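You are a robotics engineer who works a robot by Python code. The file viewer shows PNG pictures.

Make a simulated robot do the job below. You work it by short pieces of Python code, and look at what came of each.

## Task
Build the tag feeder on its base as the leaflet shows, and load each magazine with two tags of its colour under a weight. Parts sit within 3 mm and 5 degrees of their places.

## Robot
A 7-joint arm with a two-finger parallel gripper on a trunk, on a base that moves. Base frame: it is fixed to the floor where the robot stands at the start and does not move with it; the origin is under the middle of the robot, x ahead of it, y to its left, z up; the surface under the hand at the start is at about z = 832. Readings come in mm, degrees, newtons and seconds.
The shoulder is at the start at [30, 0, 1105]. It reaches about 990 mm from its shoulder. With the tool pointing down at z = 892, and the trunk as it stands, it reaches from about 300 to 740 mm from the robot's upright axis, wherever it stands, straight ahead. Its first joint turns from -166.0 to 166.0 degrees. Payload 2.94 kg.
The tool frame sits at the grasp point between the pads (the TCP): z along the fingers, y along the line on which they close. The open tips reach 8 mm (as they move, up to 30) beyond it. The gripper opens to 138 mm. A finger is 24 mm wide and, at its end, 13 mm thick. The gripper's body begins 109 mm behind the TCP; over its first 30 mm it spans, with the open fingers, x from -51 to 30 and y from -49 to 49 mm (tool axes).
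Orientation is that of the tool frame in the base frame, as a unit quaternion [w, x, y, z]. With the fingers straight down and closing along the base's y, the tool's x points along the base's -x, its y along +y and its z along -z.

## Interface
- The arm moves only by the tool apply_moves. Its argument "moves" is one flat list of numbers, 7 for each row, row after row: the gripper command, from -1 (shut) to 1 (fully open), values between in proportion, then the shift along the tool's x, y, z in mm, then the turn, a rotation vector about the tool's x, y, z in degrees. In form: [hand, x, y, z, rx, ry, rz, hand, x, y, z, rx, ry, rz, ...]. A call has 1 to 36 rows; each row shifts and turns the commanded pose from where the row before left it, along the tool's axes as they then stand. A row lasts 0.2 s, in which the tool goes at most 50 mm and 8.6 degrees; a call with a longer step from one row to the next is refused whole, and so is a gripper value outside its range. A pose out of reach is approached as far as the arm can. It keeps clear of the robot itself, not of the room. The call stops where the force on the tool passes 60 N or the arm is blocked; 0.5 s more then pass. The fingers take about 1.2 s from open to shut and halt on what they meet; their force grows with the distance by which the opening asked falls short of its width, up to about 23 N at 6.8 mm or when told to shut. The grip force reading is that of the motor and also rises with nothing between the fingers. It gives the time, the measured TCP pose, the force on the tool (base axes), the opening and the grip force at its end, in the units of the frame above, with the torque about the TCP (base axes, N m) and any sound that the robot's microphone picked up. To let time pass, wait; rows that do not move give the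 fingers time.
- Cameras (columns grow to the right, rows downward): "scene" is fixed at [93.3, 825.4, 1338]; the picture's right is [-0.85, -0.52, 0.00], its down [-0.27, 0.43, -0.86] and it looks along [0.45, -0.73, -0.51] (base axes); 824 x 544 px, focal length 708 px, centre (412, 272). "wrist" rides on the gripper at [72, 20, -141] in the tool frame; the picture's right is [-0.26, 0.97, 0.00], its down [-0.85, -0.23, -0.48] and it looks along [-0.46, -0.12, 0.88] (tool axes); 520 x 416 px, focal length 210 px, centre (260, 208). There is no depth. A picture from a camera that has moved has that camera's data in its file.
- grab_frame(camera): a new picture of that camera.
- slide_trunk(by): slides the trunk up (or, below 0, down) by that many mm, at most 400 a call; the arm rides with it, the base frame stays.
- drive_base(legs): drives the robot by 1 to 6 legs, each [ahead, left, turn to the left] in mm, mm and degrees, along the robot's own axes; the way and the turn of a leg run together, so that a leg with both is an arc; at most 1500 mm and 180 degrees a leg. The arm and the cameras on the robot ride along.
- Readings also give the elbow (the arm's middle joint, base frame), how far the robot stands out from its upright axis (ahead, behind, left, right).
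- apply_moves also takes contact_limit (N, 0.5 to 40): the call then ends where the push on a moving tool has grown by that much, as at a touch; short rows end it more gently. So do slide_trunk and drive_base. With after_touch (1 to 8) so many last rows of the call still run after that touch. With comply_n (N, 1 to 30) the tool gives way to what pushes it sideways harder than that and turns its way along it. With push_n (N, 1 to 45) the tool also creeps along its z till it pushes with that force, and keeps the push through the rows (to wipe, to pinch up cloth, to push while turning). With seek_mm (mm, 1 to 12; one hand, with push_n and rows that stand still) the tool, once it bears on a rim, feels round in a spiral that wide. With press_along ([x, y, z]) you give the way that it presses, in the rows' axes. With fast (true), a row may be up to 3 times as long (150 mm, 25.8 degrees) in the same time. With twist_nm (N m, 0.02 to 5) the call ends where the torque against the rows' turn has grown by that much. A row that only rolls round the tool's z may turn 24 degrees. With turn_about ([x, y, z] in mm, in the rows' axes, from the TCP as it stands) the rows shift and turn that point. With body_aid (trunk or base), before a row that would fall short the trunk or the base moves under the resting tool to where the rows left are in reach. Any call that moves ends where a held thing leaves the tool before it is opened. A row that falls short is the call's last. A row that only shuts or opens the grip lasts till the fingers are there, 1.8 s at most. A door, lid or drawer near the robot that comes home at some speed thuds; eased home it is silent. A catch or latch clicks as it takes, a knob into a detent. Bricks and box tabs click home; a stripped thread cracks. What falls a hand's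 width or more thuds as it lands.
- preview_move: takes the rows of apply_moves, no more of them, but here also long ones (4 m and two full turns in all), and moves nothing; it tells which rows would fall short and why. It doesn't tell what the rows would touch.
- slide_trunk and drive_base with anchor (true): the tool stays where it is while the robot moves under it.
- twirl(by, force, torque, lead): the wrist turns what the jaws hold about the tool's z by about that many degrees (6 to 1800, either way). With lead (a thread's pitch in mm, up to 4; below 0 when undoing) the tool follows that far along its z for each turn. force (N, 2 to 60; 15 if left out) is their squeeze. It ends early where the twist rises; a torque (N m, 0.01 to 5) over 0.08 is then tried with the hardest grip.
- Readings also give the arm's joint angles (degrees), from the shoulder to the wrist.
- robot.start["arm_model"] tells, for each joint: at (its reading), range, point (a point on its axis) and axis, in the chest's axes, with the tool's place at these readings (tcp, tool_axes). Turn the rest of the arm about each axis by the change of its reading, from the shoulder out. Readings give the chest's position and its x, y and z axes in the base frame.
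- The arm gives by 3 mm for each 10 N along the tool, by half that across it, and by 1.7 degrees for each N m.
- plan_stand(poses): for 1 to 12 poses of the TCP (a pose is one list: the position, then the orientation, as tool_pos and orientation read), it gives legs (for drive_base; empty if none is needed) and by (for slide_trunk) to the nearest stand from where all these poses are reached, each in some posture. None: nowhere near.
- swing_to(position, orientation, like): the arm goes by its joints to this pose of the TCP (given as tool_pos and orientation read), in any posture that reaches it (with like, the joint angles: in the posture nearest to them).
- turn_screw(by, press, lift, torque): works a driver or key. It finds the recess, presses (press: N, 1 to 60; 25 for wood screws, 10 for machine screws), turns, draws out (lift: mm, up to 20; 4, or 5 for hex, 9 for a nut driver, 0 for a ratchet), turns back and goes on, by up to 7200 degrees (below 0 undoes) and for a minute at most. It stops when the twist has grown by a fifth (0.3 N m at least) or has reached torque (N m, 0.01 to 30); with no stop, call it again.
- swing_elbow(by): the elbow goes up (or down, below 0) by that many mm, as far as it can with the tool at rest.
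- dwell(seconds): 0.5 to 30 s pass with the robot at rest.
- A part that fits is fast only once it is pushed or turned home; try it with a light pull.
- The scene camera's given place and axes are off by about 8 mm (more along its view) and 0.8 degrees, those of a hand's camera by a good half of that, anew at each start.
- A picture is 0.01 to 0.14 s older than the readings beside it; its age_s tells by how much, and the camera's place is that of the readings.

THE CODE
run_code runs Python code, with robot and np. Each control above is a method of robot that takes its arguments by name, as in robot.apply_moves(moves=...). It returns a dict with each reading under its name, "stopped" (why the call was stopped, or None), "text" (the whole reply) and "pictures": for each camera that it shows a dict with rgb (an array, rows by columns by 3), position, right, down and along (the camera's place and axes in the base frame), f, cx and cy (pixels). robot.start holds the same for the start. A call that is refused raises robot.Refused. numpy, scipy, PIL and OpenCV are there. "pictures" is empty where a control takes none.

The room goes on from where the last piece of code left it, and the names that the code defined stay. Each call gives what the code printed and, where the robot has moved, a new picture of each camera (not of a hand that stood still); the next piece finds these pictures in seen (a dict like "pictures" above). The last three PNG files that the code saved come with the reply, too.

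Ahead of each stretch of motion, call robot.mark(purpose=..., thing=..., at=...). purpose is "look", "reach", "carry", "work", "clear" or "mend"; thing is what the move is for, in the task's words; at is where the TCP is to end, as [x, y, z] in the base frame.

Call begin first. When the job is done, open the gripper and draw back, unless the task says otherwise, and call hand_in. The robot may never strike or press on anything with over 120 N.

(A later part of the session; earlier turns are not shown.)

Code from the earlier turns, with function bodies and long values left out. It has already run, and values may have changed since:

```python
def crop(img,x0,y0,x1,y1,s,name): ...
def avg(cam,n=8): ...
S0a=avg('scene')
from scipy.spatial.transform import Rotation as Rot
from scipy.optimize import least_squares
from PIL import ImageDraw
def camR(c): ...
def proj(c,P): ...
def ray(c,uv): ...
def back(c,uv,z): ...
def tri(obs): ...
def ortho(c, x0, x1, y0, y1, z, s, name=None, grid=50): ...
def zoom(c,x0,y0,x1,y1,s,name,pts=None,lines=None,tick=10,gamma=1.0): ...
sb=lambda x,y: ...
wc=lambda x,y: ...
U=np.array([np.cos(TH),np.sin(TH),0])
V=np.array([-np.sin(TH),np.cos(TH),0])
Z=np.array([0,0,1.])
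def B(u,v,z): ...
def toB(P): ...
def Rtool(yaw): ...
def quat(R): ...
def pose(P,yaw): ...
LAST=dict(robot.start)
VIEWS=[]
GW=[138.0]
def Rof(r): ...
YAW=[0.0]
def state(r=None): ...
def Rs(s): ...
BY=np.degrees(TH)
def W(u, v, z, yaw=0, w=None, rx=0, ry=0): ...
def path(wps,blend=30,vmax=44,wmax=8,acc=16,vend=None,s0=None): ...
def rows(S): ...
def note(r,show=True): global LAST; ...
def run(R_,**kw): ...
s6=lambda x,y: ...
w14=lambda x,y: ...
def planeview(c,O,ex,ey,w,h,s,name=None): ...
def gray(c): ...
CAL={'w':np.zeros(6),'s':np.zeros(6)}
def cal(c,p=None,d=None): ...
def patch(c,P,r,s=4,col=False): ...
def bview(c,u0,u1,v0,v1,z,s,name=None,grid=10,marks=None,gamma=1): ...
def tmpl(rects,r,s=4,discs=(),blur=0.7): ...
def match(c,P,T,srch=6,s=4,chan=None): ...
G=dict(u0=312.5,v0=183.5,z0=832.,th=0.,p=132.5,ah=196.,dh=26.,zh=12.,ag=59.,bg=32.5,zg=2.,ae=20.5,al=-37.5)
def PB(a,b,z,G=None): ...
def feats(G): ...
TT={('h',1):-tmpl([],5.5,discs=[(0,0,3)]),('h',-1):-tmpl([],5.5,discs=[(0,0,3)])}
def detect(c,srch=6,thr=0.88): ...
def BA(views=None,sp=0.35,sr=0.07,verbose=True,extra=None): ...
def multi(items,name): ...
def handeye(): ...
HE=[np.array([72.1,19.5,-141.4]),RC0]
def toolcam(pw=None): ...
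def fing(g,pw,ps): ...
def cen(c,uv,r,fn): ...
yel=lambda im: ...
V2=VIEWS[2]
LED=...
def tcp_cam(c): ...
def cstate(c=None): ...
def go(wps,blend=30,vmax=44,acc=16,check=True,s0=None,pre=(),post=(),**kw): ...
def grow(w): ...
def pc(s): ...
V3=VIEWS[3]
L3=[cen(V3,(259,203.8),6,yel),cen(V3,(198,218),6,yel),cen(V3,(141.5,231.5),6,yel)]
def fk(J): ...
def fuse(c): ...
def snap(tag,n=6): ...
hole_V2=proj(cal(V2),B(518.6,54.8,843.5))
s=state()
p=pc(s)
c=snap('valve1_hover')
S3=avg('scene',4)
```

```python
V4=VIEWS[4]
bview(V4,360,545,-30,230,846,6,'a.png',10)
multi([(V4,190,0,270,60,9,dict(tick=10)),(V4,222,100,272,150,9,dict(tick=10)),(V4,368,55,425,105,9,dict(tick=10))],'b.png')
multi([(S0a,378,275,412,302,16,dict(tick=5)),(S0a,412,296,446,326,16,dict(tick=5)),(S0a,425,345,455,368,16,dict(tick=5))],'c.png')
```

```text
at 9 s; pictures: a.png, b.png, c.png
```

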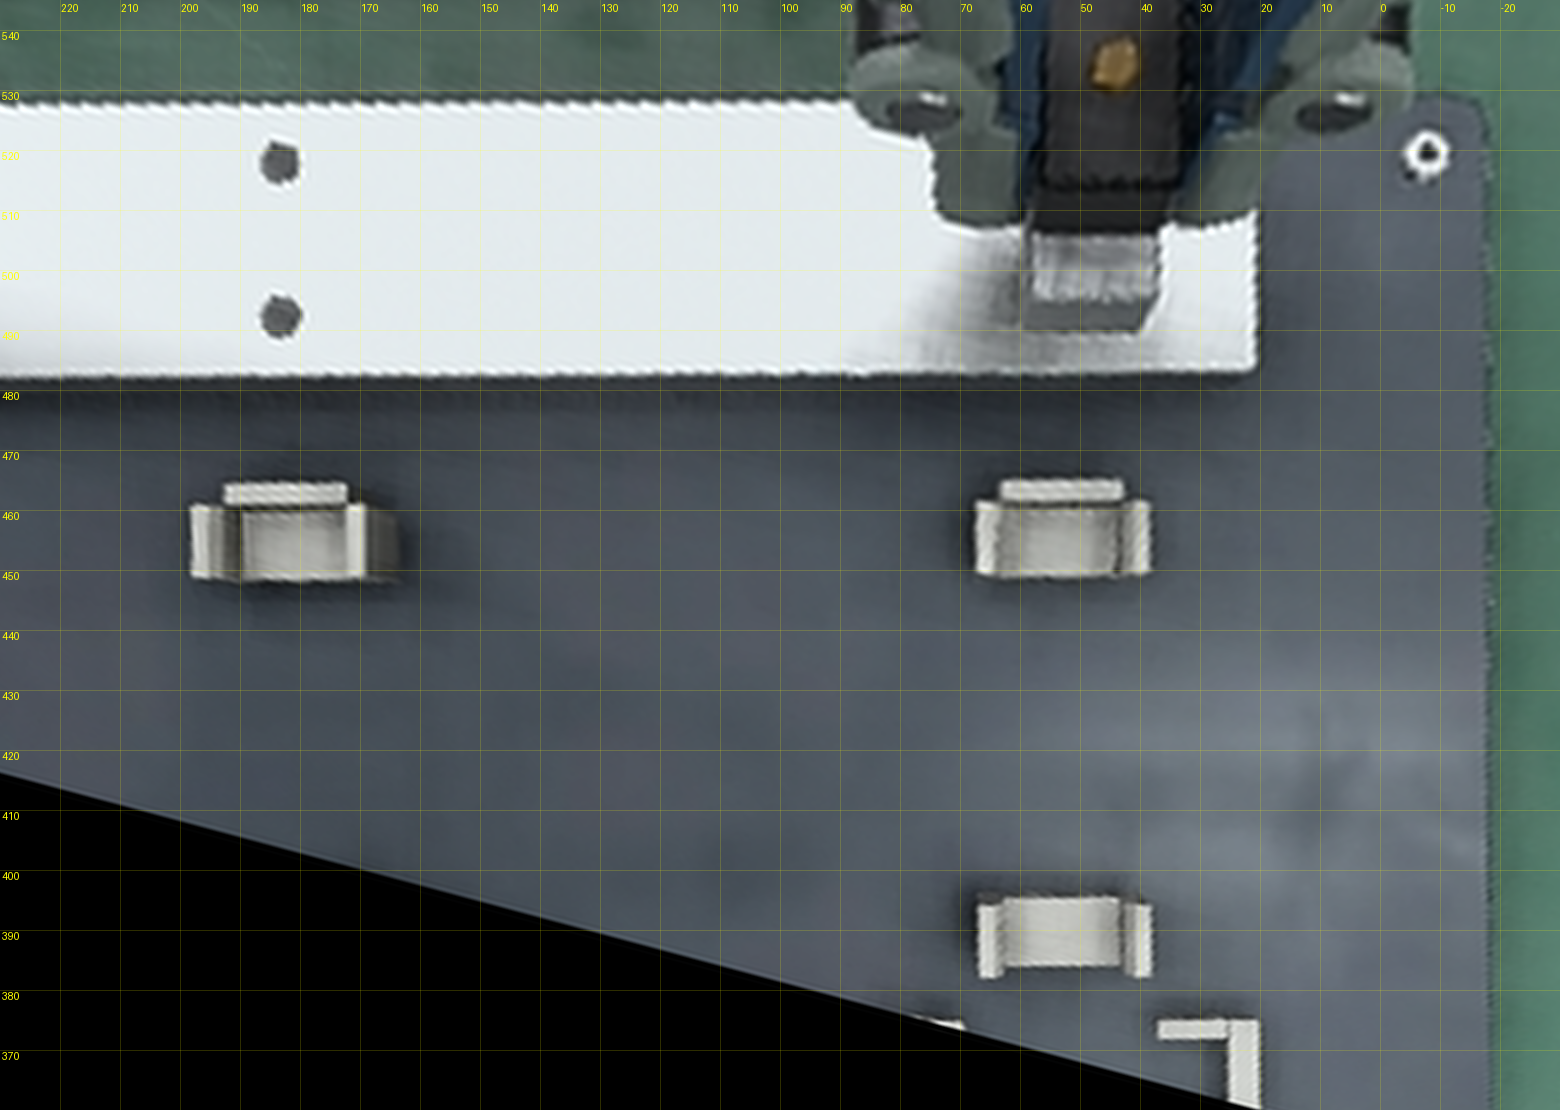

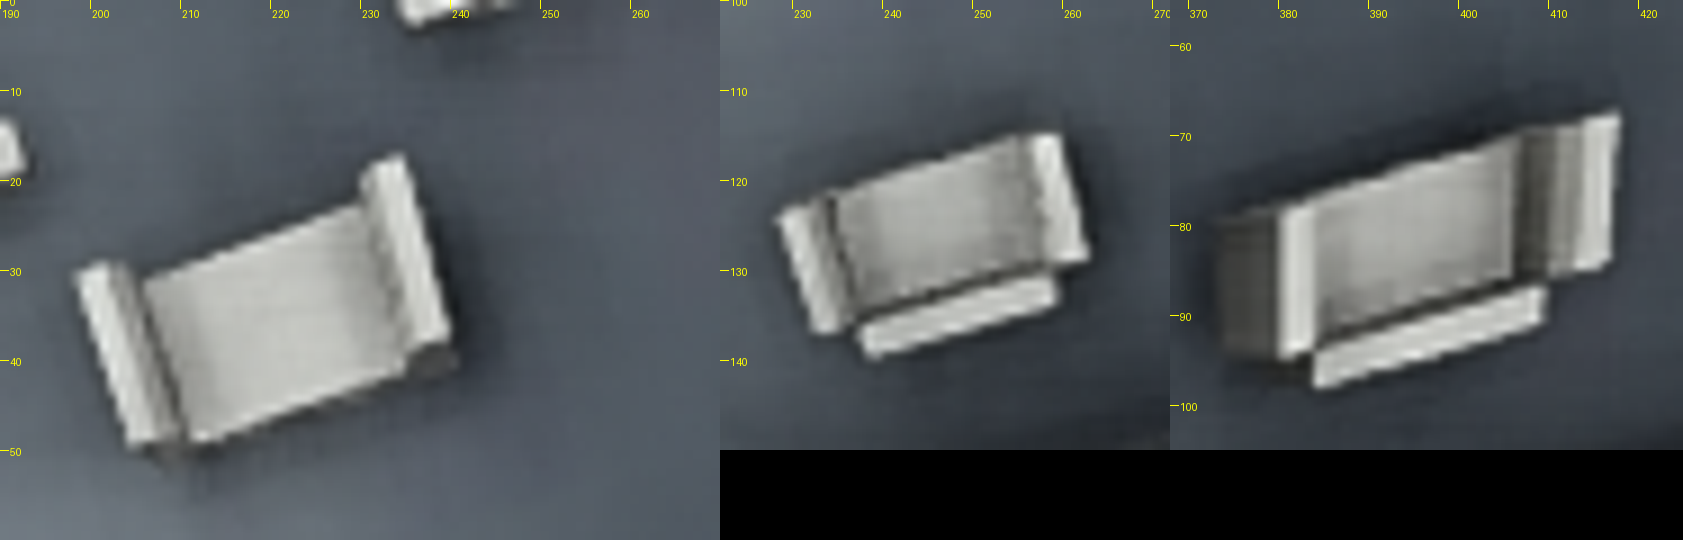

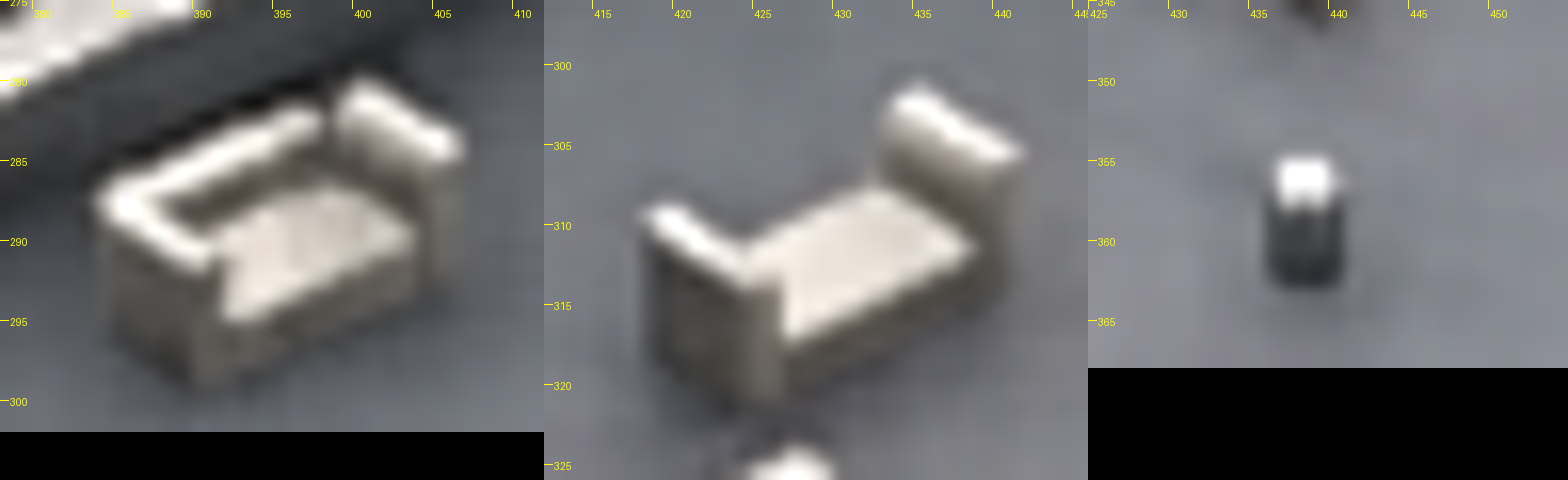

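```python
from scipy.ndimage import map_coordinates, gaussian_filter1d
def chan(c,kind):
    k='ch_'+kind
    if k not in c:
        im=c['rgb'].astype(np.float32); R_,G_,B_=im[...,0],im[...,1],im[...,2]
        c[k]={'g':im.mean(2),'red':R_-(G_+B_)/2,'blue':B_-(R_+G_)/2,'gold':(R_+G_)/2-B_,'ng':-(G_-R_)*3,'R':R_,'dark':-im.mean(2)}[kind]
    return c[k]
def edgepts(c,cc,A,Bp,In,kind='g',srch=2.0,step=2.5,marg=1.2,ming=12,maxn=14):
    a,b,i=proj(cc,np.array([A,Bp,In])); L=np.linalg.norm(b-a)
    if not np.isfinite(L) or L<1.5 or L>3000 or ((np.array([A,Bp])-cc['position'])@cc['along']<20).any(): return np.zeros((0,2))
    t=(b-a)/L; n=np.array([-t[1],t[0]]); n*=np.sign(n@(i-a))
    m=min(marg+0.8,L/2); ss=np.linspace(m,L-m,max(1,int((L-2*m)/step)+1)) if L>2*m+step else np.array([L/2])
    img=chan(c,kind); h,w=img.shape; P=a+ss[:,None]*t
    P=P[(P[:,0]>4)&(P[:,0]<w-4)&(P[:,1]>4)&(P[:,1]<h-4)]
    if len(P)>maxn: P=P[np.linspace(0,len(P)-1,maxn).astype(int)]
    if not len(P): return np.zeros((0,2))
    ds=np.arange(-srch-1.5,srch+1.51,0.125); tt=np.linspace(-1,1,5)*min(1.0,L/4)
    Q=P[:,None,None,:]+ds[None,:,None,None]*n+tt[None,None,:,None]*t
    pr=map_coordinates(img,[Q[...,1]-.5,Q[...,0]-.5],order=1,mode='nearest').mean(2)
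    g=gaussian_filter1d(pr,3.5,axis=1,order=1,mode='nearest')*8; out=[]
    ok=np.abs(ds)<=srch
    for p,gg in zip(P,g):
        j=np.argmax(np.where(ok,gg,-1e9))
        if gg[j]<ming or gg[j]<gg[j-1] or gg[j]<gg[j+1]: continue
        dj=(gg[j-1]-gg[j+1])/(2*(gg[j-1]-2*gg[j]+gg[j+1])-1e-9); out.append(p+n*(ds[j]+dj*0.125))
    return np.array(out).reshape(-1,2)
def rect_edges(key,a0,a1,b0,b1,z,sides='nflr',kind='g'):
    m=((a0+a1)/2,(b0+b1)/2,z); E={'n':((a0,b0,z),(a0,b1,z)),'f':((a1,b0,z),(a1,b1,z)),'r':((a0,b0,z),(a1,b0,z)),'l':((a0,b1,z),(a1,b1,z))}
    return [(key+(s,),E[s][0],E[s][1],m,kind) for s in sides]
G.update(u0=311.,v0=184.,z0=833.,p=131.5,zh=13.,ah=195.,am0=172.,am1=217.,bm=163.,ac0=76.5,ac1=144.,lc=6.,bc=14.5,zc=14.,ar=154.5,br=10.2,zr=12.,bgo=35.2,bgi=29.4,ag1=60.5,ag0=57.,bgs=16.5,ae=21.,al=-37.5,hl=8.2,wl=24.7,sa0=-37.,sa1=213.,sb=195.,zs=1.,bias=0.1,biasm=0.2)
for k in('ag','bg'): G.pop(k)
def medges(g):
    E=rect_edges(('m',),g['am0'],g['am1'],-g['bm'],g['bm'],g['zh'])
    for k in(-1,0,1):
        b=k*g['p']
        for s in(-1,1):
            o='l' if s>0 else 'r'; i_='r' if s>0 else 'l'
            for j,ac in enumerate((g['ac0'],g['ac1'])):
                lo,hi=sorted((b+s*g['bc'],b+s*(g['bc']-3))); E+=rect_edges(('c',k,s,j),ac-g['lc'],ac+g['lc'],lo,hi,g['zc'],'nf'+o)
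            lo,hi=sorted((b+s*g['bgo'],b+s*g['bgi'])); E+=rect_edges(('g',k,s),g['ae'],g['ag0'],lo,hi,g['zg'],'nlr')
            lo,hi=sorted((b+s*g['bgi'],b+s*g['bgs'])); E+=rect_edges(('s',k,s),g['ag0'],g['ag1'],lo,hi,g['zg'],'nf'+i_)
        E+=rect_edges(('r',k),g['ar']-3,g['ar'],b-g['br'],b+g['br'],g['zr'],'flr')
        E+=rect_edges(('l',k),g['al']-g['hl'],g['al']+g['hl'],b-g['wl'],b+g['wl'],0.2,'nflr',{1:'red',0:'blue',-1:'gold'}[k])
    return E
def PBv(X,g):
    X=np.asarray(X,float); t=np.radians(g['th']); a,b,z=X[...,0],X[...,1],X[...,2]
    return (g['u0']+a*np.cos(t)-b*np.sin(t))[...,None]*U+(g['v0']+a*np.sin(t)+b*np.cos(t))[...,None]*V+(g['z0']+z)[...,None]*Z
def toP(P,g=None):
    g=g or G; q=toB(P)-np.array([g['u0'],g['v0'],g['z0']]); t=np.radians(g['th'])
    return np.stack([q[...,0]*np.cos(t)+q[...,1]*np.sin(t),-q[...,0]*np.sin(t)+q[...,1]*np.cos(t),q[...,2]],-1)
def mpoints(g):
    F={}
    for k in(-1,0,1):
        for s in(-1,1): F['h',k,s]=(g['ah']+s*g['dh']/2,k*g['p'],g['zh'])
    for i,a in enumerate((g['sa0'],g['sa1'])):
        for s in(-1,1): F['s',i,s]=(a,s*g['sb'],g['zs'])
    return F
SKIP=set()
def measure(c,srch=2.0,skip=()):
    cc=cal(c); E=medges(G); idx=[];pts=[]; sc=c['rgb'].shape[1]==824
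    for n,(key,A,Bp,In,kind) in enumerate(E):
        if any(key[:len(s)]==s for s in list(skip)+list(c.get('skip',()))): continue
        if sc and key[0] in'cr' and key[-1]!='f': continue
        A,Bp,In=PBv([A,Bp,In],G); p=edgepts(c,cc,A,Bp,In,kind,srch,ming=14 if kind=='g' else 10,maxn=24 if key[0]=='m' else 6)
        idx+=[n]*len(p); pts+=list(p)
    c['ei']=np.array(idx,int); c['ep']=np.array(pts).reshape(-1,2); O={}
    if not sc:
        for key,X in mpoints(G).items():
            if any(key[:len(s)]==s for s in list(skip)+list(c.get('skip',()))): continue
            if key[0]=='h':
                m=match(c,PBv(X,G),TT['h',1],3)
                if m is not None and m[1]>0.85: O[key]=m[0]
    O.update(c.get('man',{})); c['obs']=O
def eres(c,cc,g,EW=None):
    if EW is None: EW=PBv([e[1:4] for e in medges(g)],g)
    ei=c['ei']; uv=proj(cc,EW[ei]); a,b,i=uv[:,0],uv[:,1],uv[:,2]; t=b-a; t/=np.linalg.norm(t,axis=1,keepdims=True)
    n=np.stack([-t[:,1],t[:,0]],1); n*=np.sign(((i-a)*n).sum(1))[:,None]
    return ((c['ep']-a)*n).sum(1)+np.where(ei<4,g['biasm'],g['bias'])
def show(c,box,s,name,extra=None):
    cc=cal(c); EW=PBv([e[1:3] for e in medges(G)],G); L=[proj(cc,e) for e in EW]
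    if extra: L+=[proj(cc,np.array(e)) for e in extra]
    I=zoom(c,*box,s,name,lines=L,tick=20); d=ImageDraw.Draw(I)
    for p in list(c.get('ep',[]))+list(c.get('obs',{}).values()):
        X,Y=(p[0]-box[0])*s,(p[1]-box[1])*s; d.ellipse([X-1.5,Y-1.5,X+1.5,Y+1.5],fill=(0,255,0))
    I.save(name)
V2['man']={('h',-1,1):hole_V2,('s',1,-1):np.array([328.7,39.9])}
V3['man']={('s',1,-1):cen(V3,(350,19.5),4,lambda im:np.clip(110-im.mean(2),0,None))}
V4['man']={('s',1,-1):np.array([208.7,202.6])}
VIEWS[1]['man']={('s',1,1):np.array([1345/3,453/3]),('s',0,-1):np.array([253/3,55/3])}
VIEWS[0]['man']={('s',0,1):np.array(wc(947,188)),('s',0,-1):np.array(wc(258,160)),('s',1,1):np.array(wc(894,546)),('s',1,-1):np.array(wc(374,529))}
S0a['man']={('s',0,1):np.array(sb(617,762)),('s',0,-1):np.array(sb(1419,301)),('s',1,1):np.array(sb(99,397)),('s',1,-1):np.array(sb(889,69))}
print(V3['man'])
for v in VIEWS+[S0a]: measure(v,3); print(v.get('tag'),len(v['ei']),list(v['obs']))
show(V4,(140,0,520,220),4,'a.png'); show(VIEWS[1],(60,0,480,220),4,'b.png'); show(S0a,(310,200,670,400),4,'c.png')
```

```text
{('s', 1, -1): array([351.3379,  19.8562])}
start 249 [('h', -1, -1), ('h', 0, -1), ('h', 0, 1), ('h', 1, -1), ('h', 1, 1), ('s', 0, 1), ('s', 0, -1), ('s', 1, 1), ('s', 1, -1)]
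mid1 269 [('h', -1, -1), ('h', -1, 1), ('h', 0, -1), ('h', 0, 1), ('h', 1, -1), ('h', 1, 1), ('s', 1, 1), ('s', 0, -1)]
valve1_above 34 [('h', -1, 1), ('s', 1, -1)]
valve1_grip 0 [('s', 1, -1)]
valve1_hover 140 [('h', 0, -1), ('h', 0, 1), ('s', 1, -1)]
None 231 [('s', 0, 1), ('s', 0, -1), ('s', 1, 1), ('s', 1, -1)]
at 9 s; pictures: a.png, b.png, c.png
```

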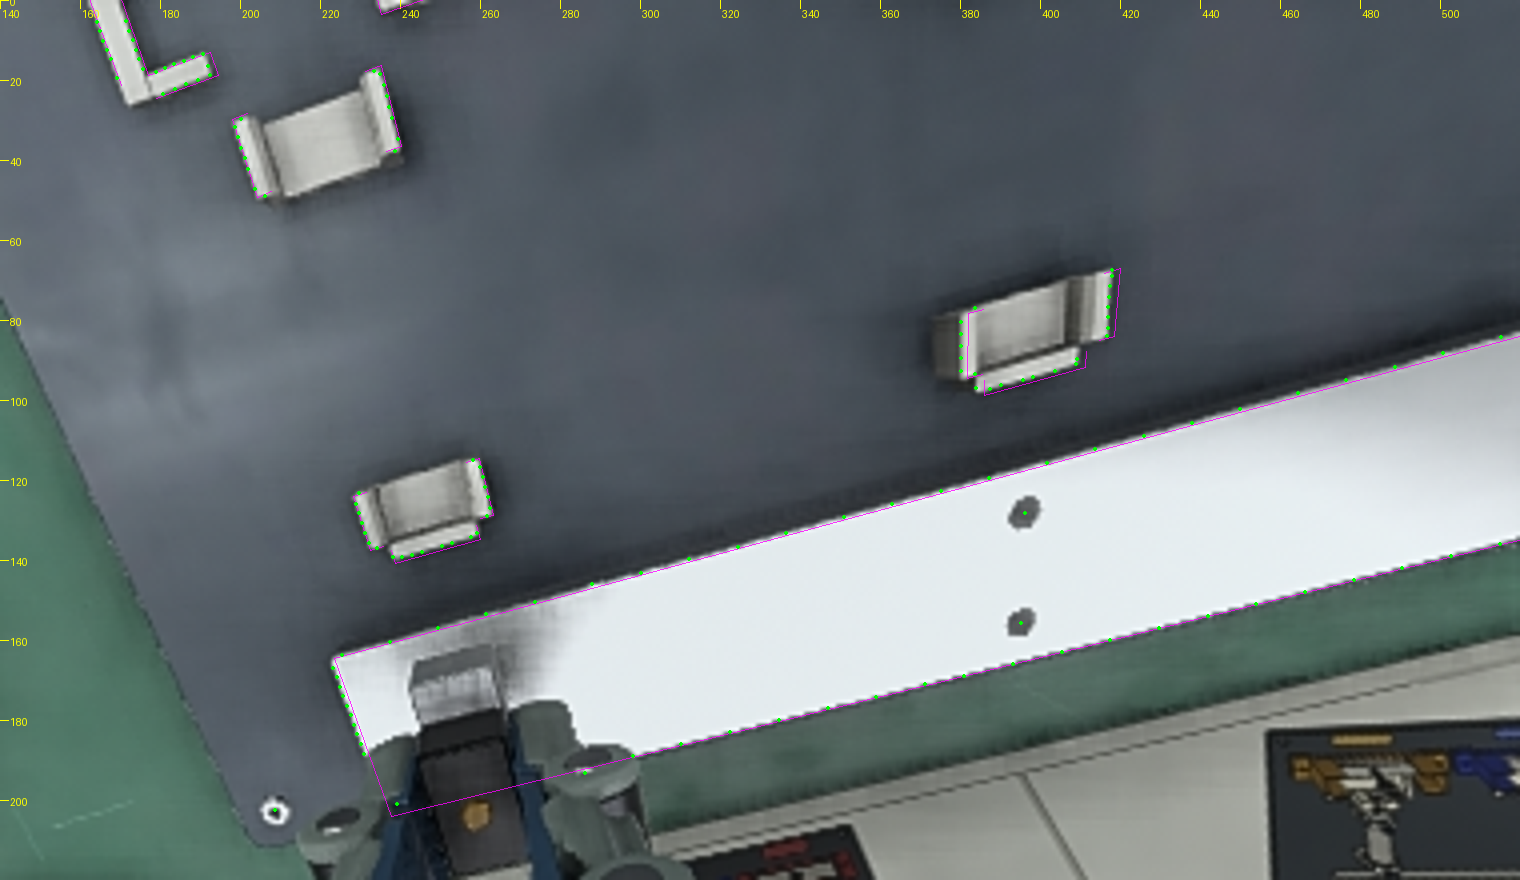

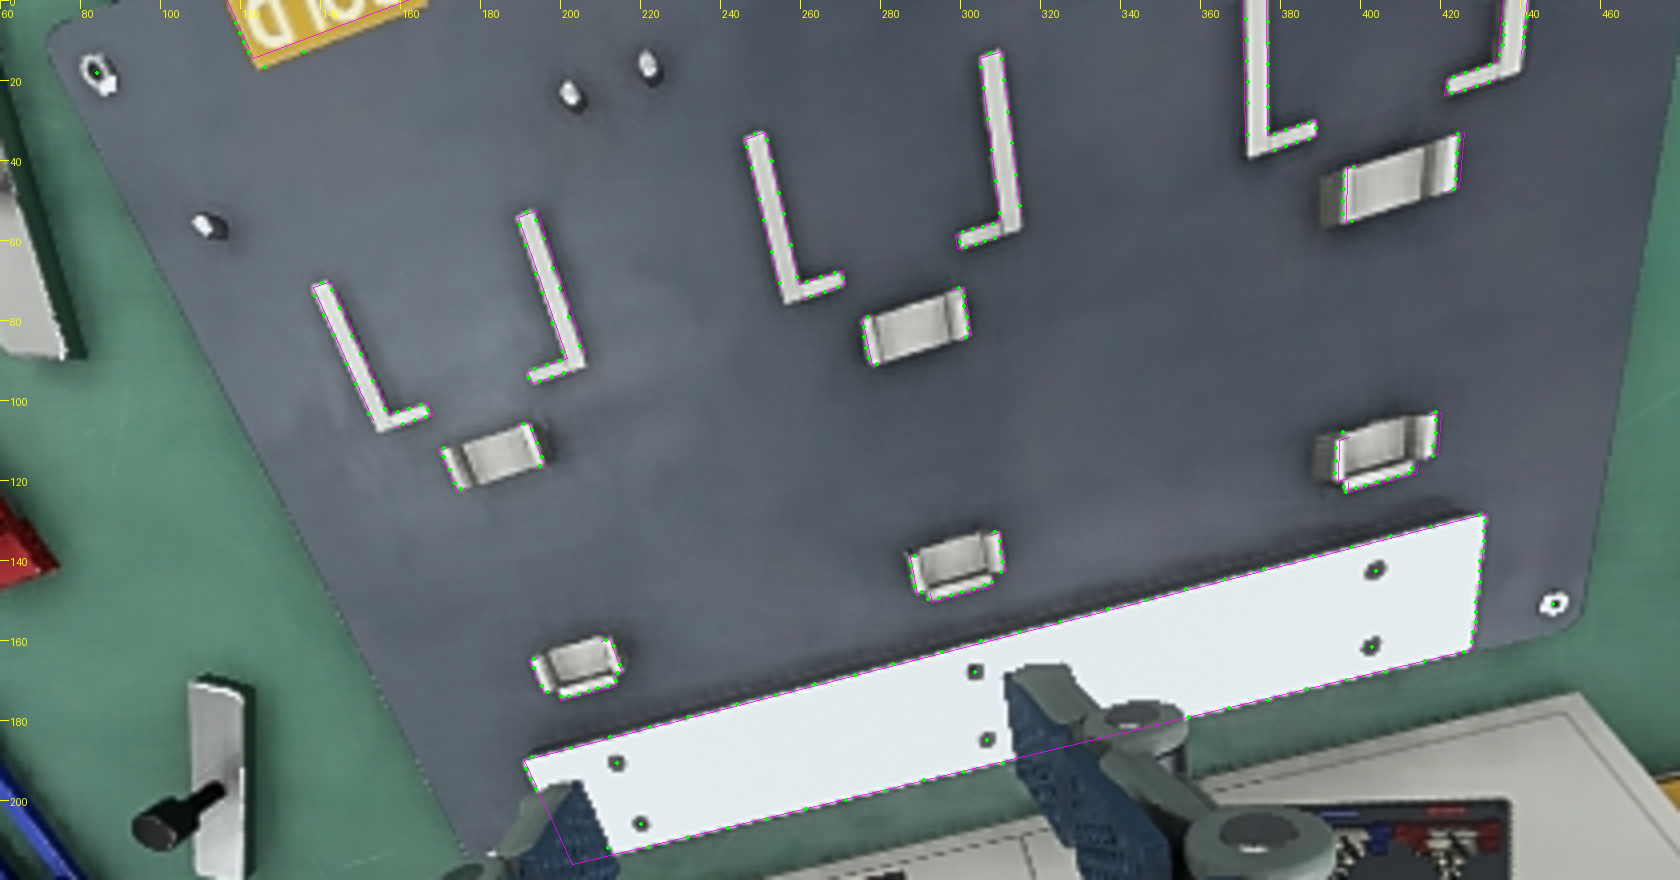

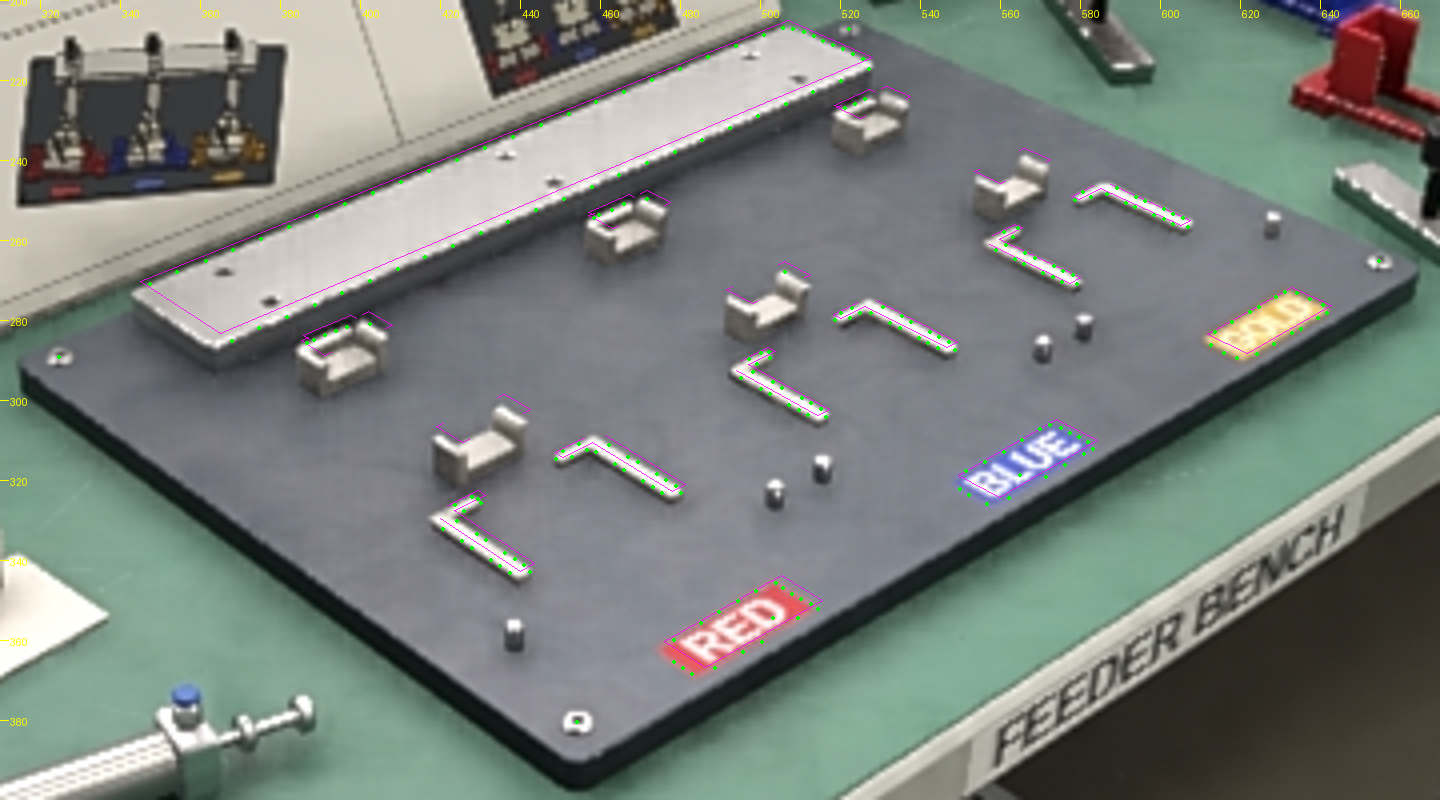

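```python
import time
TIES=[LED[0][1:],LED[1]+[(V3,L3[1])],LED[2]+[(V3,L3[2])]]
TIES[1].append((V4,cen(V4,(132,300),5,yel))); TIES[2].append((V4,cen(V4,(99.5,310),5,yel)))
print(TIES[1][-1][1],TIES[2][-1][1])
PRI={'z0':(832,3),'al':(-37.5,3),'bias':(0.1,0.15),'biasm':(0.2,0.3),'ae':(21,0.05)}
def BA(views=None,sp=0.6,sr=0.07,verbose=True,fix=()):
    views=views or [v for v in VIEWS if 'ei' in v]; GK=[k for k in G if k not in fix]; n=len(GK); G0=dict(G)
    TP=[tri([(cal(c),uv) for c,uv in o])[0] for o in TIES]; nv=len(views)
    x0=np.r_[[G[k] for k in GK],CAL['w'],CAL['s'],np.ravel([v.get('d',np.zeros(6)) for v in views]),np.ravel(TP)]
    def res(x,split=False):
        g=dict(G0); g.update(zip(GK,x[:n])); pw=x[n:n+6]; ps=x[n+6:n+12]; out=[]; parts=[]; CC={}
        EW=PBv([e[1:4] for e in medges(g)],g); F=mpoints(g)
        for i,v in enumerate(views+[S0a]):
            sc=v is S0a; d=np.zeros(6) if sc else x[n+12+6*i:n+18+6*i]
            cc=cal(v,ps if sc else pw,d); CC[id(v)]=cc; e=np.zeros(1);e2=np.zeros(1)
            if len(v['ei']): e=eres(v,cc,g,EW); out.append(e/(0.5 if sc else 0.35))
            ks=list(v['obs'])
            if ks:
                e2=proj(cc,PBv([F[k] for k in ks],g))-np.array([v['obs'][k] for k in ks])
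                out.append((e2/np.array([0.15 if k[0]=='h' and k not in v.get('man',{}) else 0.4 for k in ks])[:,None]).ravel())
            parts.append((e,e2))
            if not sc: out.append(d/np.r_[[sp]*3,[sr]*3])
        TPx=x[n+12+6*nv:].reshape(-1,3)
        for P,o in zip(TPx,TIES):
            for c,uv in o: out.append((proj(CC.get(id(c)) or cal(c),P)-uv)/0.2)
        out.append(pw/np.r_[3,3,4,.35,.35,.35]); out.append(ps/np.r_[5,5,9,.6,.6,.6])
        out.append([(g[k]-m)/s for k,(m,s) in PRI.items()]); out.append((x[:n]-x0[:n])/5); out.append(fing(g,pw,ps))
        return parts if split else np.concatenate(out)
    r=least_squares(res,x0,loss='soft_l1',f_scale=1.5,max_nfev=12); x=r.x
    sd=np.sqrt(np.diag(np.linalg.inv(r.jac.T@r.jac)))
    G.update(zip(GK,x[:n])); CAL['w']=x[n:n+6].copy(); CAL['s']=x[n+6:n+12].copy()
    for i,v in enumerate(views): v['d']=x[n+12+6*i:n+18+6*i].copy()
    if verbose:
        print(' '.join('%s=%.2f±%.2f'%(k,G[k],s_) for k,s_ in zip(GK,sd))); print('w',CAL['w'],sd[n:n+6]); print('s',CAL['s'],sd[n+6:n+12])
        for v,(e,e2) in zip(views+[S0a],res(x,True)): print(v.get('tag'),len(e),'med %.2f pts %.2f'%(np.median(abs(e)),np.sqrt((e2**2).mean())),v.get('d'))
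        print(toB(x[n+12+6*nv:].reshape(-1,3)))
np.set_printoptions(precision=2)
S0a['skip']=[('l',)]
t=time.time()
for it in range(3):
    for v in VIEWS+[S0a]: measure(v,[3,2,1.2][it])
    BA(verbose=it==2)
print(time.time()-t)
show(V4,(140,0,520,220),4,'a.png'); show(S0a,(310,200,670,400),4,'c.png')
```

```text
[132.5451 303.7371] [ 99.0792 310.3479]
u0=310.36±0.58 v0=184.41±0.52 z0=831.87±1.14 th=0.17±0.09 p=132.03±0.21 ah=195.75±0.32 dh=26.07±0.14 zh=11.17±0.41 zg=3.40±0.32 ae=21.00±0.05 al=-35.47±0.20 hw=11.91±0.26 tz0=24.11±1.24 tz1=7.25±0.90 am0=173.09±0.31 am1=218.38±0.36 bm=164.66±0.28 ac0=76.73±0.19 ac1=144.71±0.26 lc=5.92±0.07 bc=14.34±0.07 zc=12.54±0.36 ar=154.54±0.29 br=10.16±0.14 zr=10.38±0.44 bgo=34.71±0.10 bgi=29.73±0.09 ag1=60.59±0.19 ag0=57.49±0.16 bgs=17.21±0.15 hl=8.28±0.11 wl=24.96±0.16 sa0=-37.13±0.30 sa1=213.54±0.37 sb=197.80±0.34 zs=1.39±0.41 bias=0.19±0.05 biasm=0.34±0.07
w [-0.34 -0.78  1.26 -0.19 -0.16  0.22] [0.3  0.55 0.94 0.09 0.07 0.09]
s [-0.62  5.33 -5.44 -0.09  0.25  0.58] [1.83 1.53 1.98 0.08 0.09 0.08]
start 240 med 0.15 pts 0.18 [ 0.27 -0.16 -0.3   0.02 -0.01  0.01]
mid1 271 med 0.08 pts 0.10 [-0.21  0.32  0.15  0.04 -0.    0.03]
valve1_above 34 med 0.08 pts 0.36 [ 0.44 -0.65 -0.48 -0.05 -0.02 -0.03]
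valve1_grip 4 med 0.16 pts 0.23 [-0.58  0.13  0.28  0.01  0.02  0.02]
valve1_hover 136 med 0.08 pts 0.18 [ 0.05  0.22  0.37 -0.01  0.03 -0.02]
None 187 med 0.10 pts 0.17 None
[[ 621.85  -99.37  867.15]
 [ 621.89 -149.57  866.77]
 [ 622.19 -199.68  866.64]]
9.706400156021118
at 9 s; pictures: a.png, c.png
```

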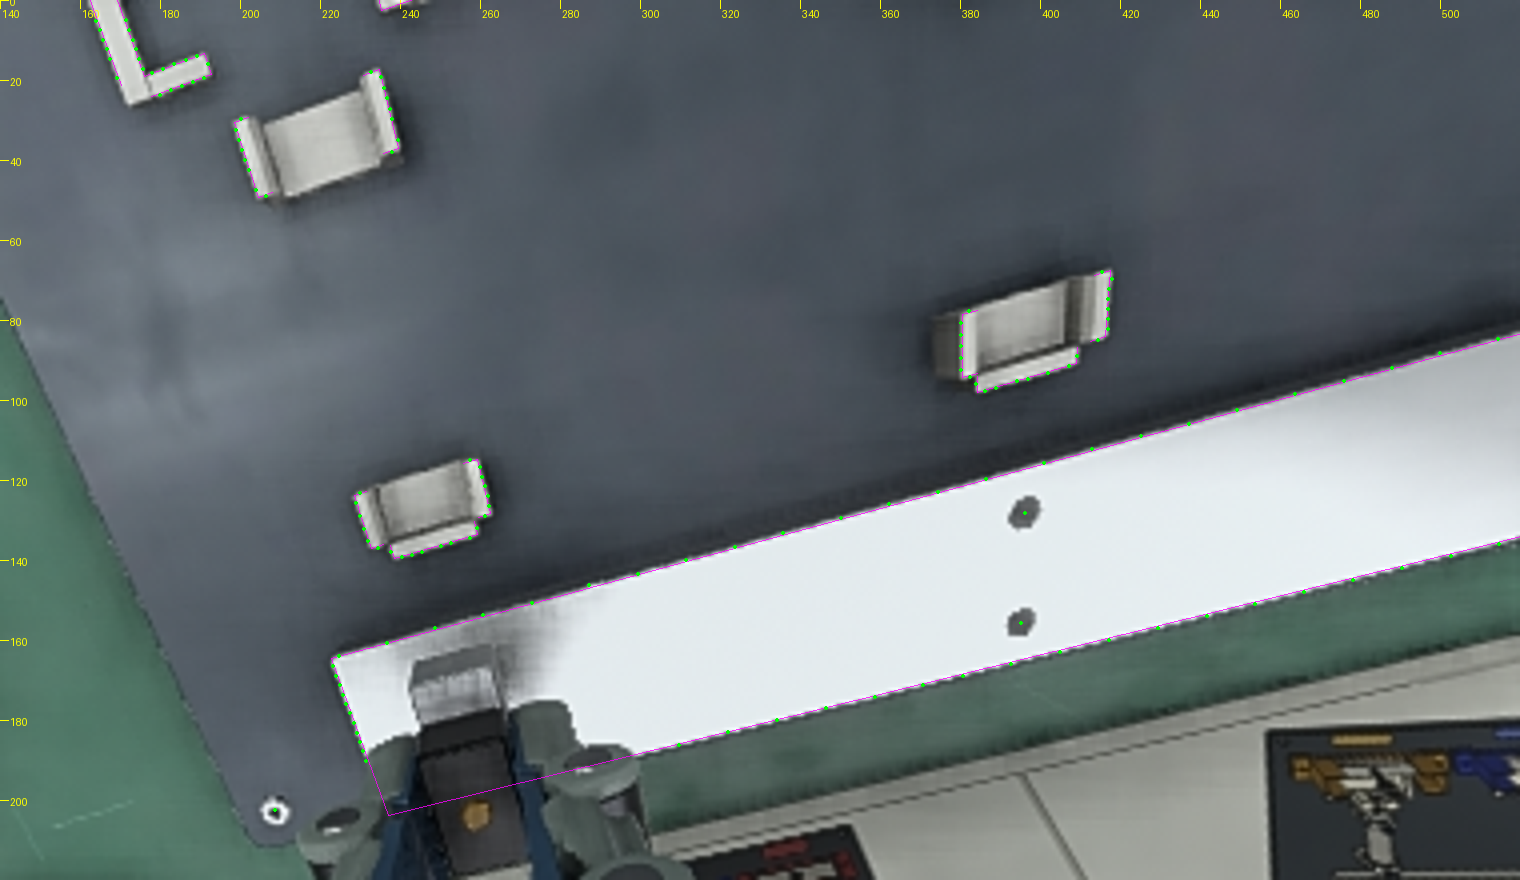

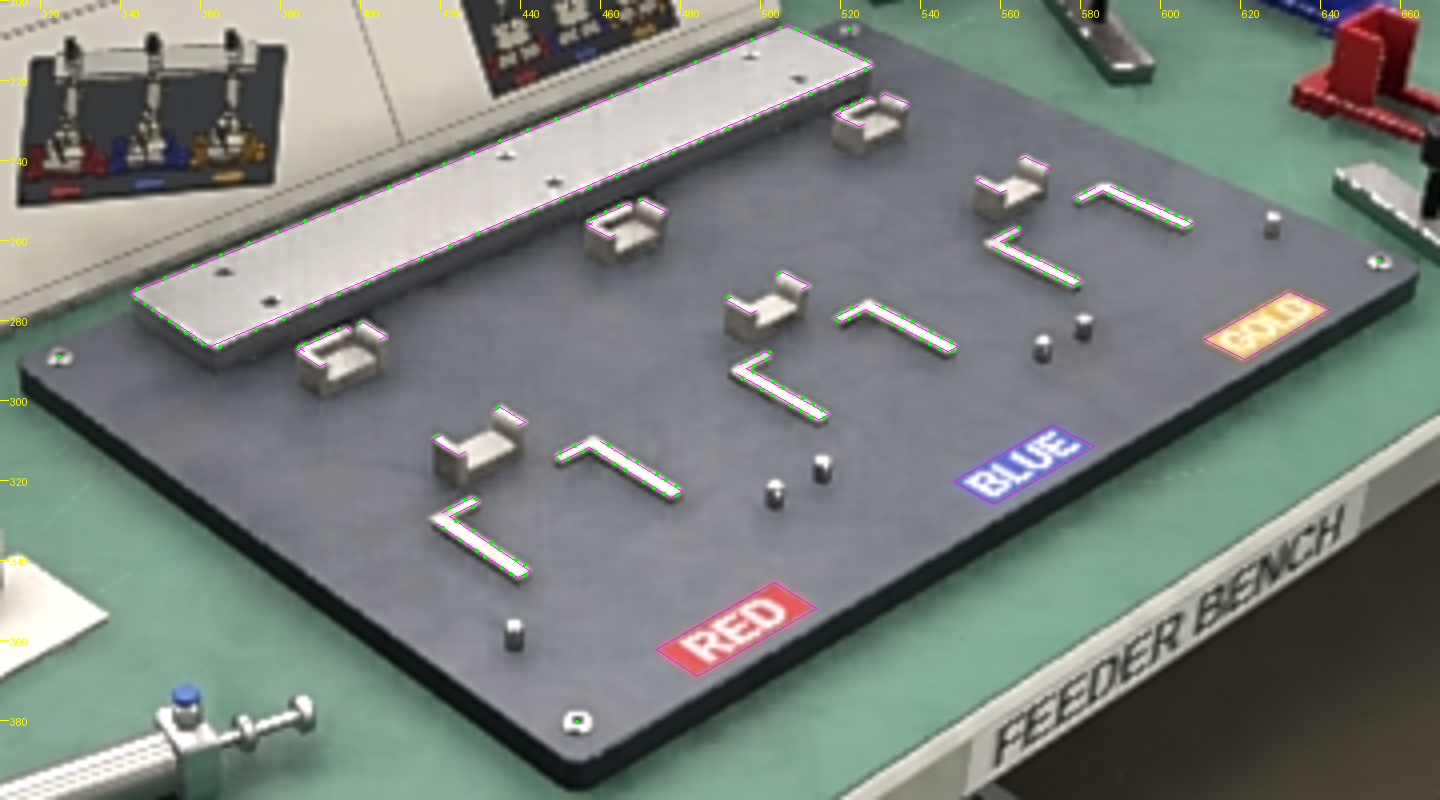

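```python
print(pc(cstate(V3)),pc(cstate(V4)))
def TCP(c):
    s=cstate(c); return s[:3],Rs(s)
P3,R3=TCP(V3)
led=back(cal(V3),L3[0],867.0); print(toB(led), 'in tool',R3.inv().apply(led-P3))
led4=cen(V4,(259,203.8),6,yel); print(L3[0],led4)
dk=lambda im:np.clip(90-im.mean(2),0,None)
hs=[cen(V4,(173.7,267.7),4,dk),cen(V4,(181.7,280.3),4,dk)]
for z in(828,830,832): print(z,toB(back(cal(V4),np.array(hs),z)))
# pin tips in the scene picture
P4,R4=TCP(V4); ledW=P4+R4.apply(R3.inv().apply(led-P3)); print(toP(ledW))
zoom(S3,485,175,535,225,24,'a.png',tick=5,pts=[proj(cal(S0a),ledW+B(du,0,dz)) for du in(-13,13) for dz in(-36,-40,-44)]+[proj(cal(S0a),PBv(mpoints(G)['h',-1,s],G)) for s in(-1,1)]+[proj(cal(S0a),ledW)])
```

```text
[623.6  -99.28 870.03   0.31  -0.06   0.01   0.  ] [506.92  52.33 907.29  -0.19   0.14  -0.24   0.  ]
[621.52 -99.74 867.  ] in tool [ 2.08 -0.45  3.03]
[258.65 203.62] [259.1  203.56]
828 [[ 609.45 -100.48  828.  ]
 [ 635.45 -100.29  828.  ]]
830 [[607.85 -98.91 830.  ]
 [633.61 -98.71 830.  ]]
832 [[606.24 -97.33 832.  ]
 [631.77 -97.14 832.  ]]
[ 194.1  -133.11   72.39]
at 9 s; pictures: a.png
```

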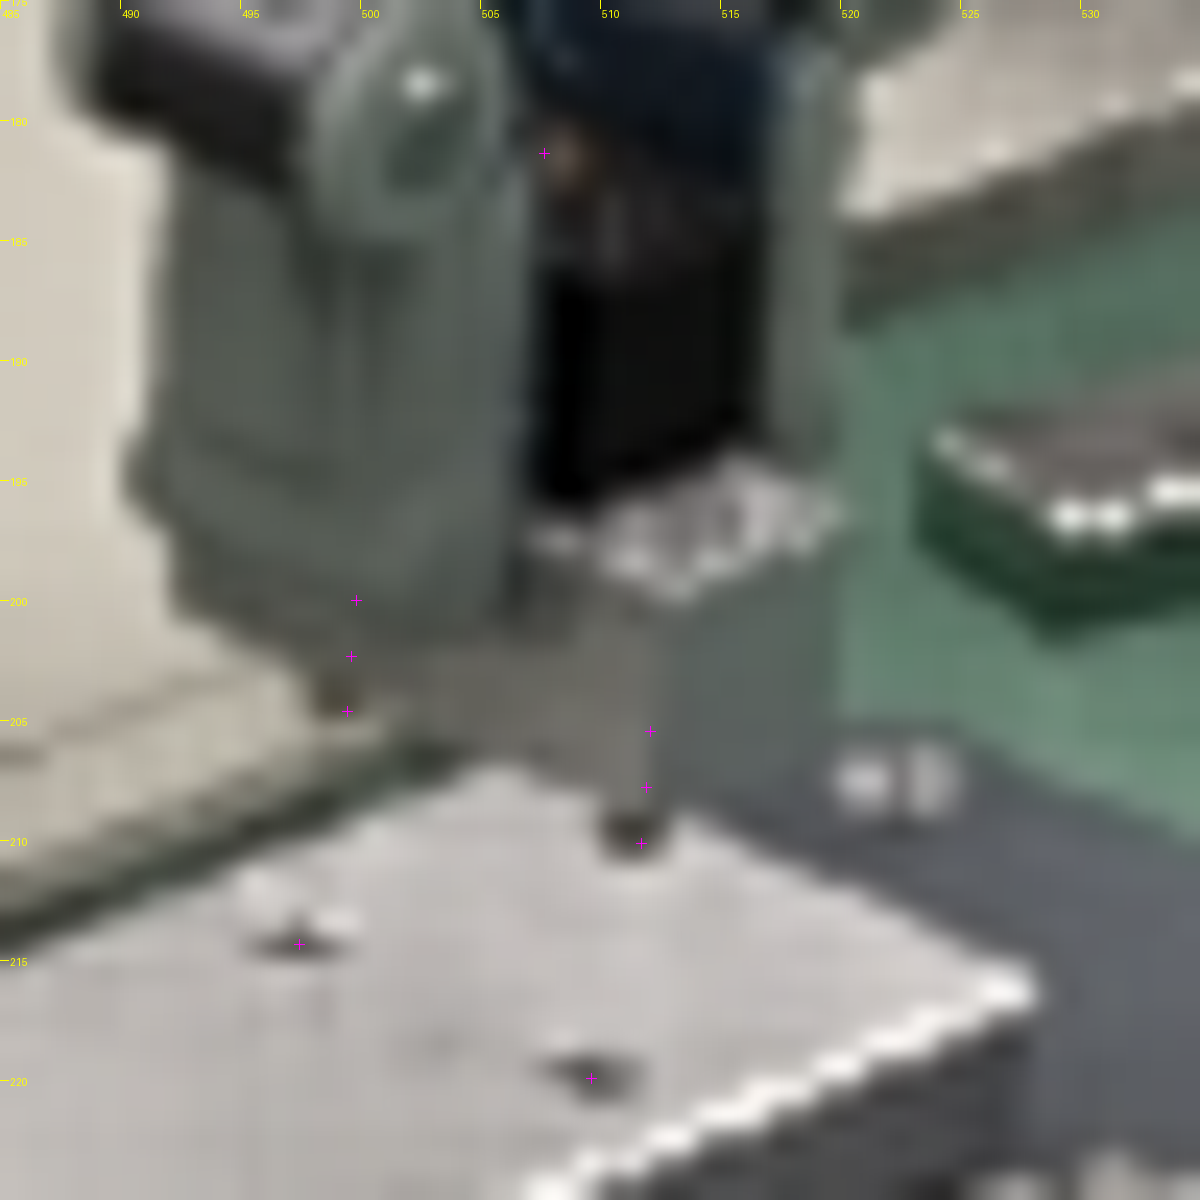

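```python
def WP(a,b,z,yaw=0,w=None,off=(0,0),rx=0,ry=0):   # plate coordinates (z absolute); off = the part's centre in tool x,y
    y=yaw+BY+G['th']; P=PBv([a,b,0],G); P[2]=z; P=P-Rtool(y).apply([off[0],off[1],0])
    return np.array([*P,y,rx,ry,GW[0] if w is None else w],float)
def pp(s): return np.r_[toP(s[:3])[:2],s[2],s[3]-BY-G['th'],s[4:]]
off=(2.0,0.0); a,b=G['ah'],-G['p']
r=go([WP(a,b,896,off=off),WP(a,b,882.5,off=off)],s0=cstate(V4),blend=4,vmax=5,acc=3,contact_limit=8)
print(r['text'])
c=snap('valve1_set')
```

```text
t=11.0 uvz [508.78  54.25 889.4 ] yaw 0.28 tilt [ 0.19 -0.26] w 17.9 gf 23.2 F [-0.36 -0.53  0.  ] T [ 0.04  0.   -0.01] J [ -3.  33. -20. 105.  15.  44.  -7.] stop: stopped in row 7: the force on the tool changed by as much as was asked; the commanded pose now lies on the row's line, as far along as the tool got
    joints allow a turn about the tool's z of [210.0, -220.0]
    stopped in row 7 the force on the tool changed by as much as was asked; the commanded pose now lies on the row's line, as far along as the tool got
time_s: 11.0
tool_pos: [501.9, -99.5, 889.4]
orientation: [0.002, 0.148, 0.989, -0.002]
ft_force: [-0.5, -0.4, 0.0]
torque: [0.04, -0.01, -0.01]
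width: 17.9
grip_force: 23.2
joint angles: [-3.3, 32.9, -19.5, 105.1, 14.9, 44.3, -7.0]
elbow: [252.1, 1.9, 1390.6]
joints allow a turn about the tool's z of: [210.0, -220.0]
trunk travel left (down, up): [-325.0, 129.0]
robot x, y, heading: [-2.3, 4.1, -0.1]
stands out: [556.0, 283.0, 283.0, 283.0]
chest position: [0.3, 1.5, 1103.8]
chest axes: [[1.0, 0.0, 0.0], [0.0, 1.0, 0.0], [0.0, 0.0, 1.0]]
stopped in row 7: the force on the tool changed by as much as was asked; the commanded pose now lies on the row's line, as far along as the tool got
time_s: 11.0
tool_pos: [501.9, -99.5, 889.4]
orientation: [0.002, 0.148, 0.989, -0.002]
ft_force: [-0.5, -0.4, 0.0]
torque: [0.04, -0.01, -0.01]
width: 17.9
grip_force: 23.2
joint angles: [-3.3, 32.9, -19.5, 105.1, 14.9, 44.3, -7.0]
elbow: [252.1, 1.9, 1390.6]
joints allow a turn about the tool's z of: [210.0, -220.0]
trunk travel left (down, up): [-325.0, 129.0]
robot x, y, heading: [-2.3, 4.1, -0.1]
stands out: [556.0, 283.0, 283.0, 283.0]
chest position: [0.3, 1.5, 1103.8]
chest axes: [[1.0, 0.0, 0.0], [0.0, 1.0, 0.0], [0.0, 0.0, 1.0]]
stopped in row 7: the force on the tool changed by as much as was asked; the commanded pose now lies on the row's line, as far along as the tool got
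at 11 s; pictures: scene, wrist
```

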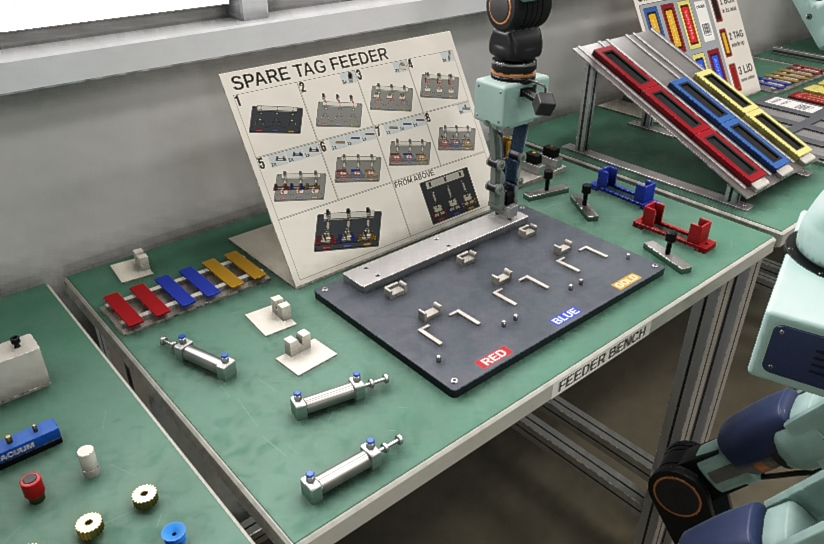

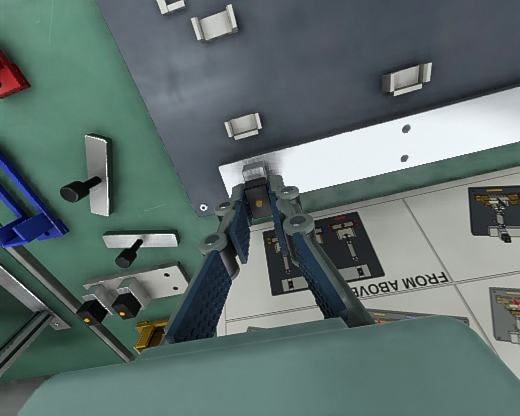

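```python
def loc(c,skip=(),first=3.0,sp=0.7,sr=0.08,quiet=False):
    c['skip']=list(skip); c['d']=np.zeros(6) if 'd' not in c else c['d']
    EW=PBv([e[1:4] for e in medges(G)],G); F=mpoints(G)
    for sr_ in(first,1.8,1.0):
        measure(c,sr_)
        ks=list(c['obs'])
        def res(d):
            cc=cal(c,None,d); out=[d/np.r_[[sp]*3,[sr]*3]]
            if len(c['ei']): out.append(eres(c,cc,G,EW)/0.35)
            if ks: out.append(((proj(cc,PBv([F[k] for k in ks],G))-np.array([c['obs'][k] for k in ks]))/0.15).ravel())
            return np.concatenate(out)
        r=least_squares(res,c['d'],loss='cauchy',f_scale=1.5); c['d']=r.x
    sd=np.sqrt(np.diag(np.linalg.inv(r.jac.T@r.jac)))
    s=cstate(c)
    if not quiet: print('loc',c['tag'],'n',len(c['ei']),len(ks),'med %.2f'%np.median(abs(r.fun[6:6+len(c['ei'])])*0.35),'d',r.x,'sd',sd[:3],'plate pose',pp(s))
    return s
def note(r,show=True):
    global LAST
    LAST=r; s=state(); YAW[0]=s[3]
    if show:
        f=toB(np.array(r['ft_force']))
        print('t=%.1f'%r['time_s'],'uvz',toB(s[:3]),'yaw %.2f'%(s[3]-BY),'tilt',s[4:6],'w',r['width'],'gf',r['grip_force'],'F',f,'T',toB(np.array(r['torque'])),'J',np.round(r['joint angles']),'stop:',r['stopped'])
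        extra=[k for k in r if k not in robot.start and k!='pictures' and not k.startswith('joints allow') and not k.startswith('stopped')]
        for k in extra: print('   ',k,r[k])
    return r
def run(R_,**kw):
    R_=np.array(R_,float); r=None
    for i in range(0,len(R_),36):
        ch=R_[i:i+36]; r=robot.apply_moves(moves=[float(x) for x in ch.ravel()],**kw); GW[0]=(ch[-1,0]+1)*69; note(r)
        if r['stopped']: break
    return r
V5=c; s=loc(V5); print('target',pp(WP(G['ah'],-G['p'],884,off=(2,0))))
print(cen(V5,(259,203.8),6,yel))
S4=avg('scene',4); P,R=TCP(V5); ledW=P+R.apply([2.08,-0.12,3.03])
zoom(S4,485,185,535,235,20,'a.png',tick=5,pts=[proj(cal(S0a),ledW+R.apply([du,0,44])) for du in(-13,13)]+[proj(cal(S0a),PBv(mpoints(G)['h',-1,s],G)) for s in(-1,1)])
show(V5,(190,100,330,240),8,'b.png')
```

```text
loc valve1_set n 128 2 med 0.08 d [ 0.32 -0.79  1.76  0.02 -0.04 -0.  ] sd [0.23 0.23 0.1 ] plate pose [ 199.01 -132.03  891.18    0.06    0.07   -0.27    0.  ]
target [ 197.75 -132.03  884.      0.      0.      0.      0.  ]
[259.15 203.09]
at 11 s; pictures: a.png, b.png
```

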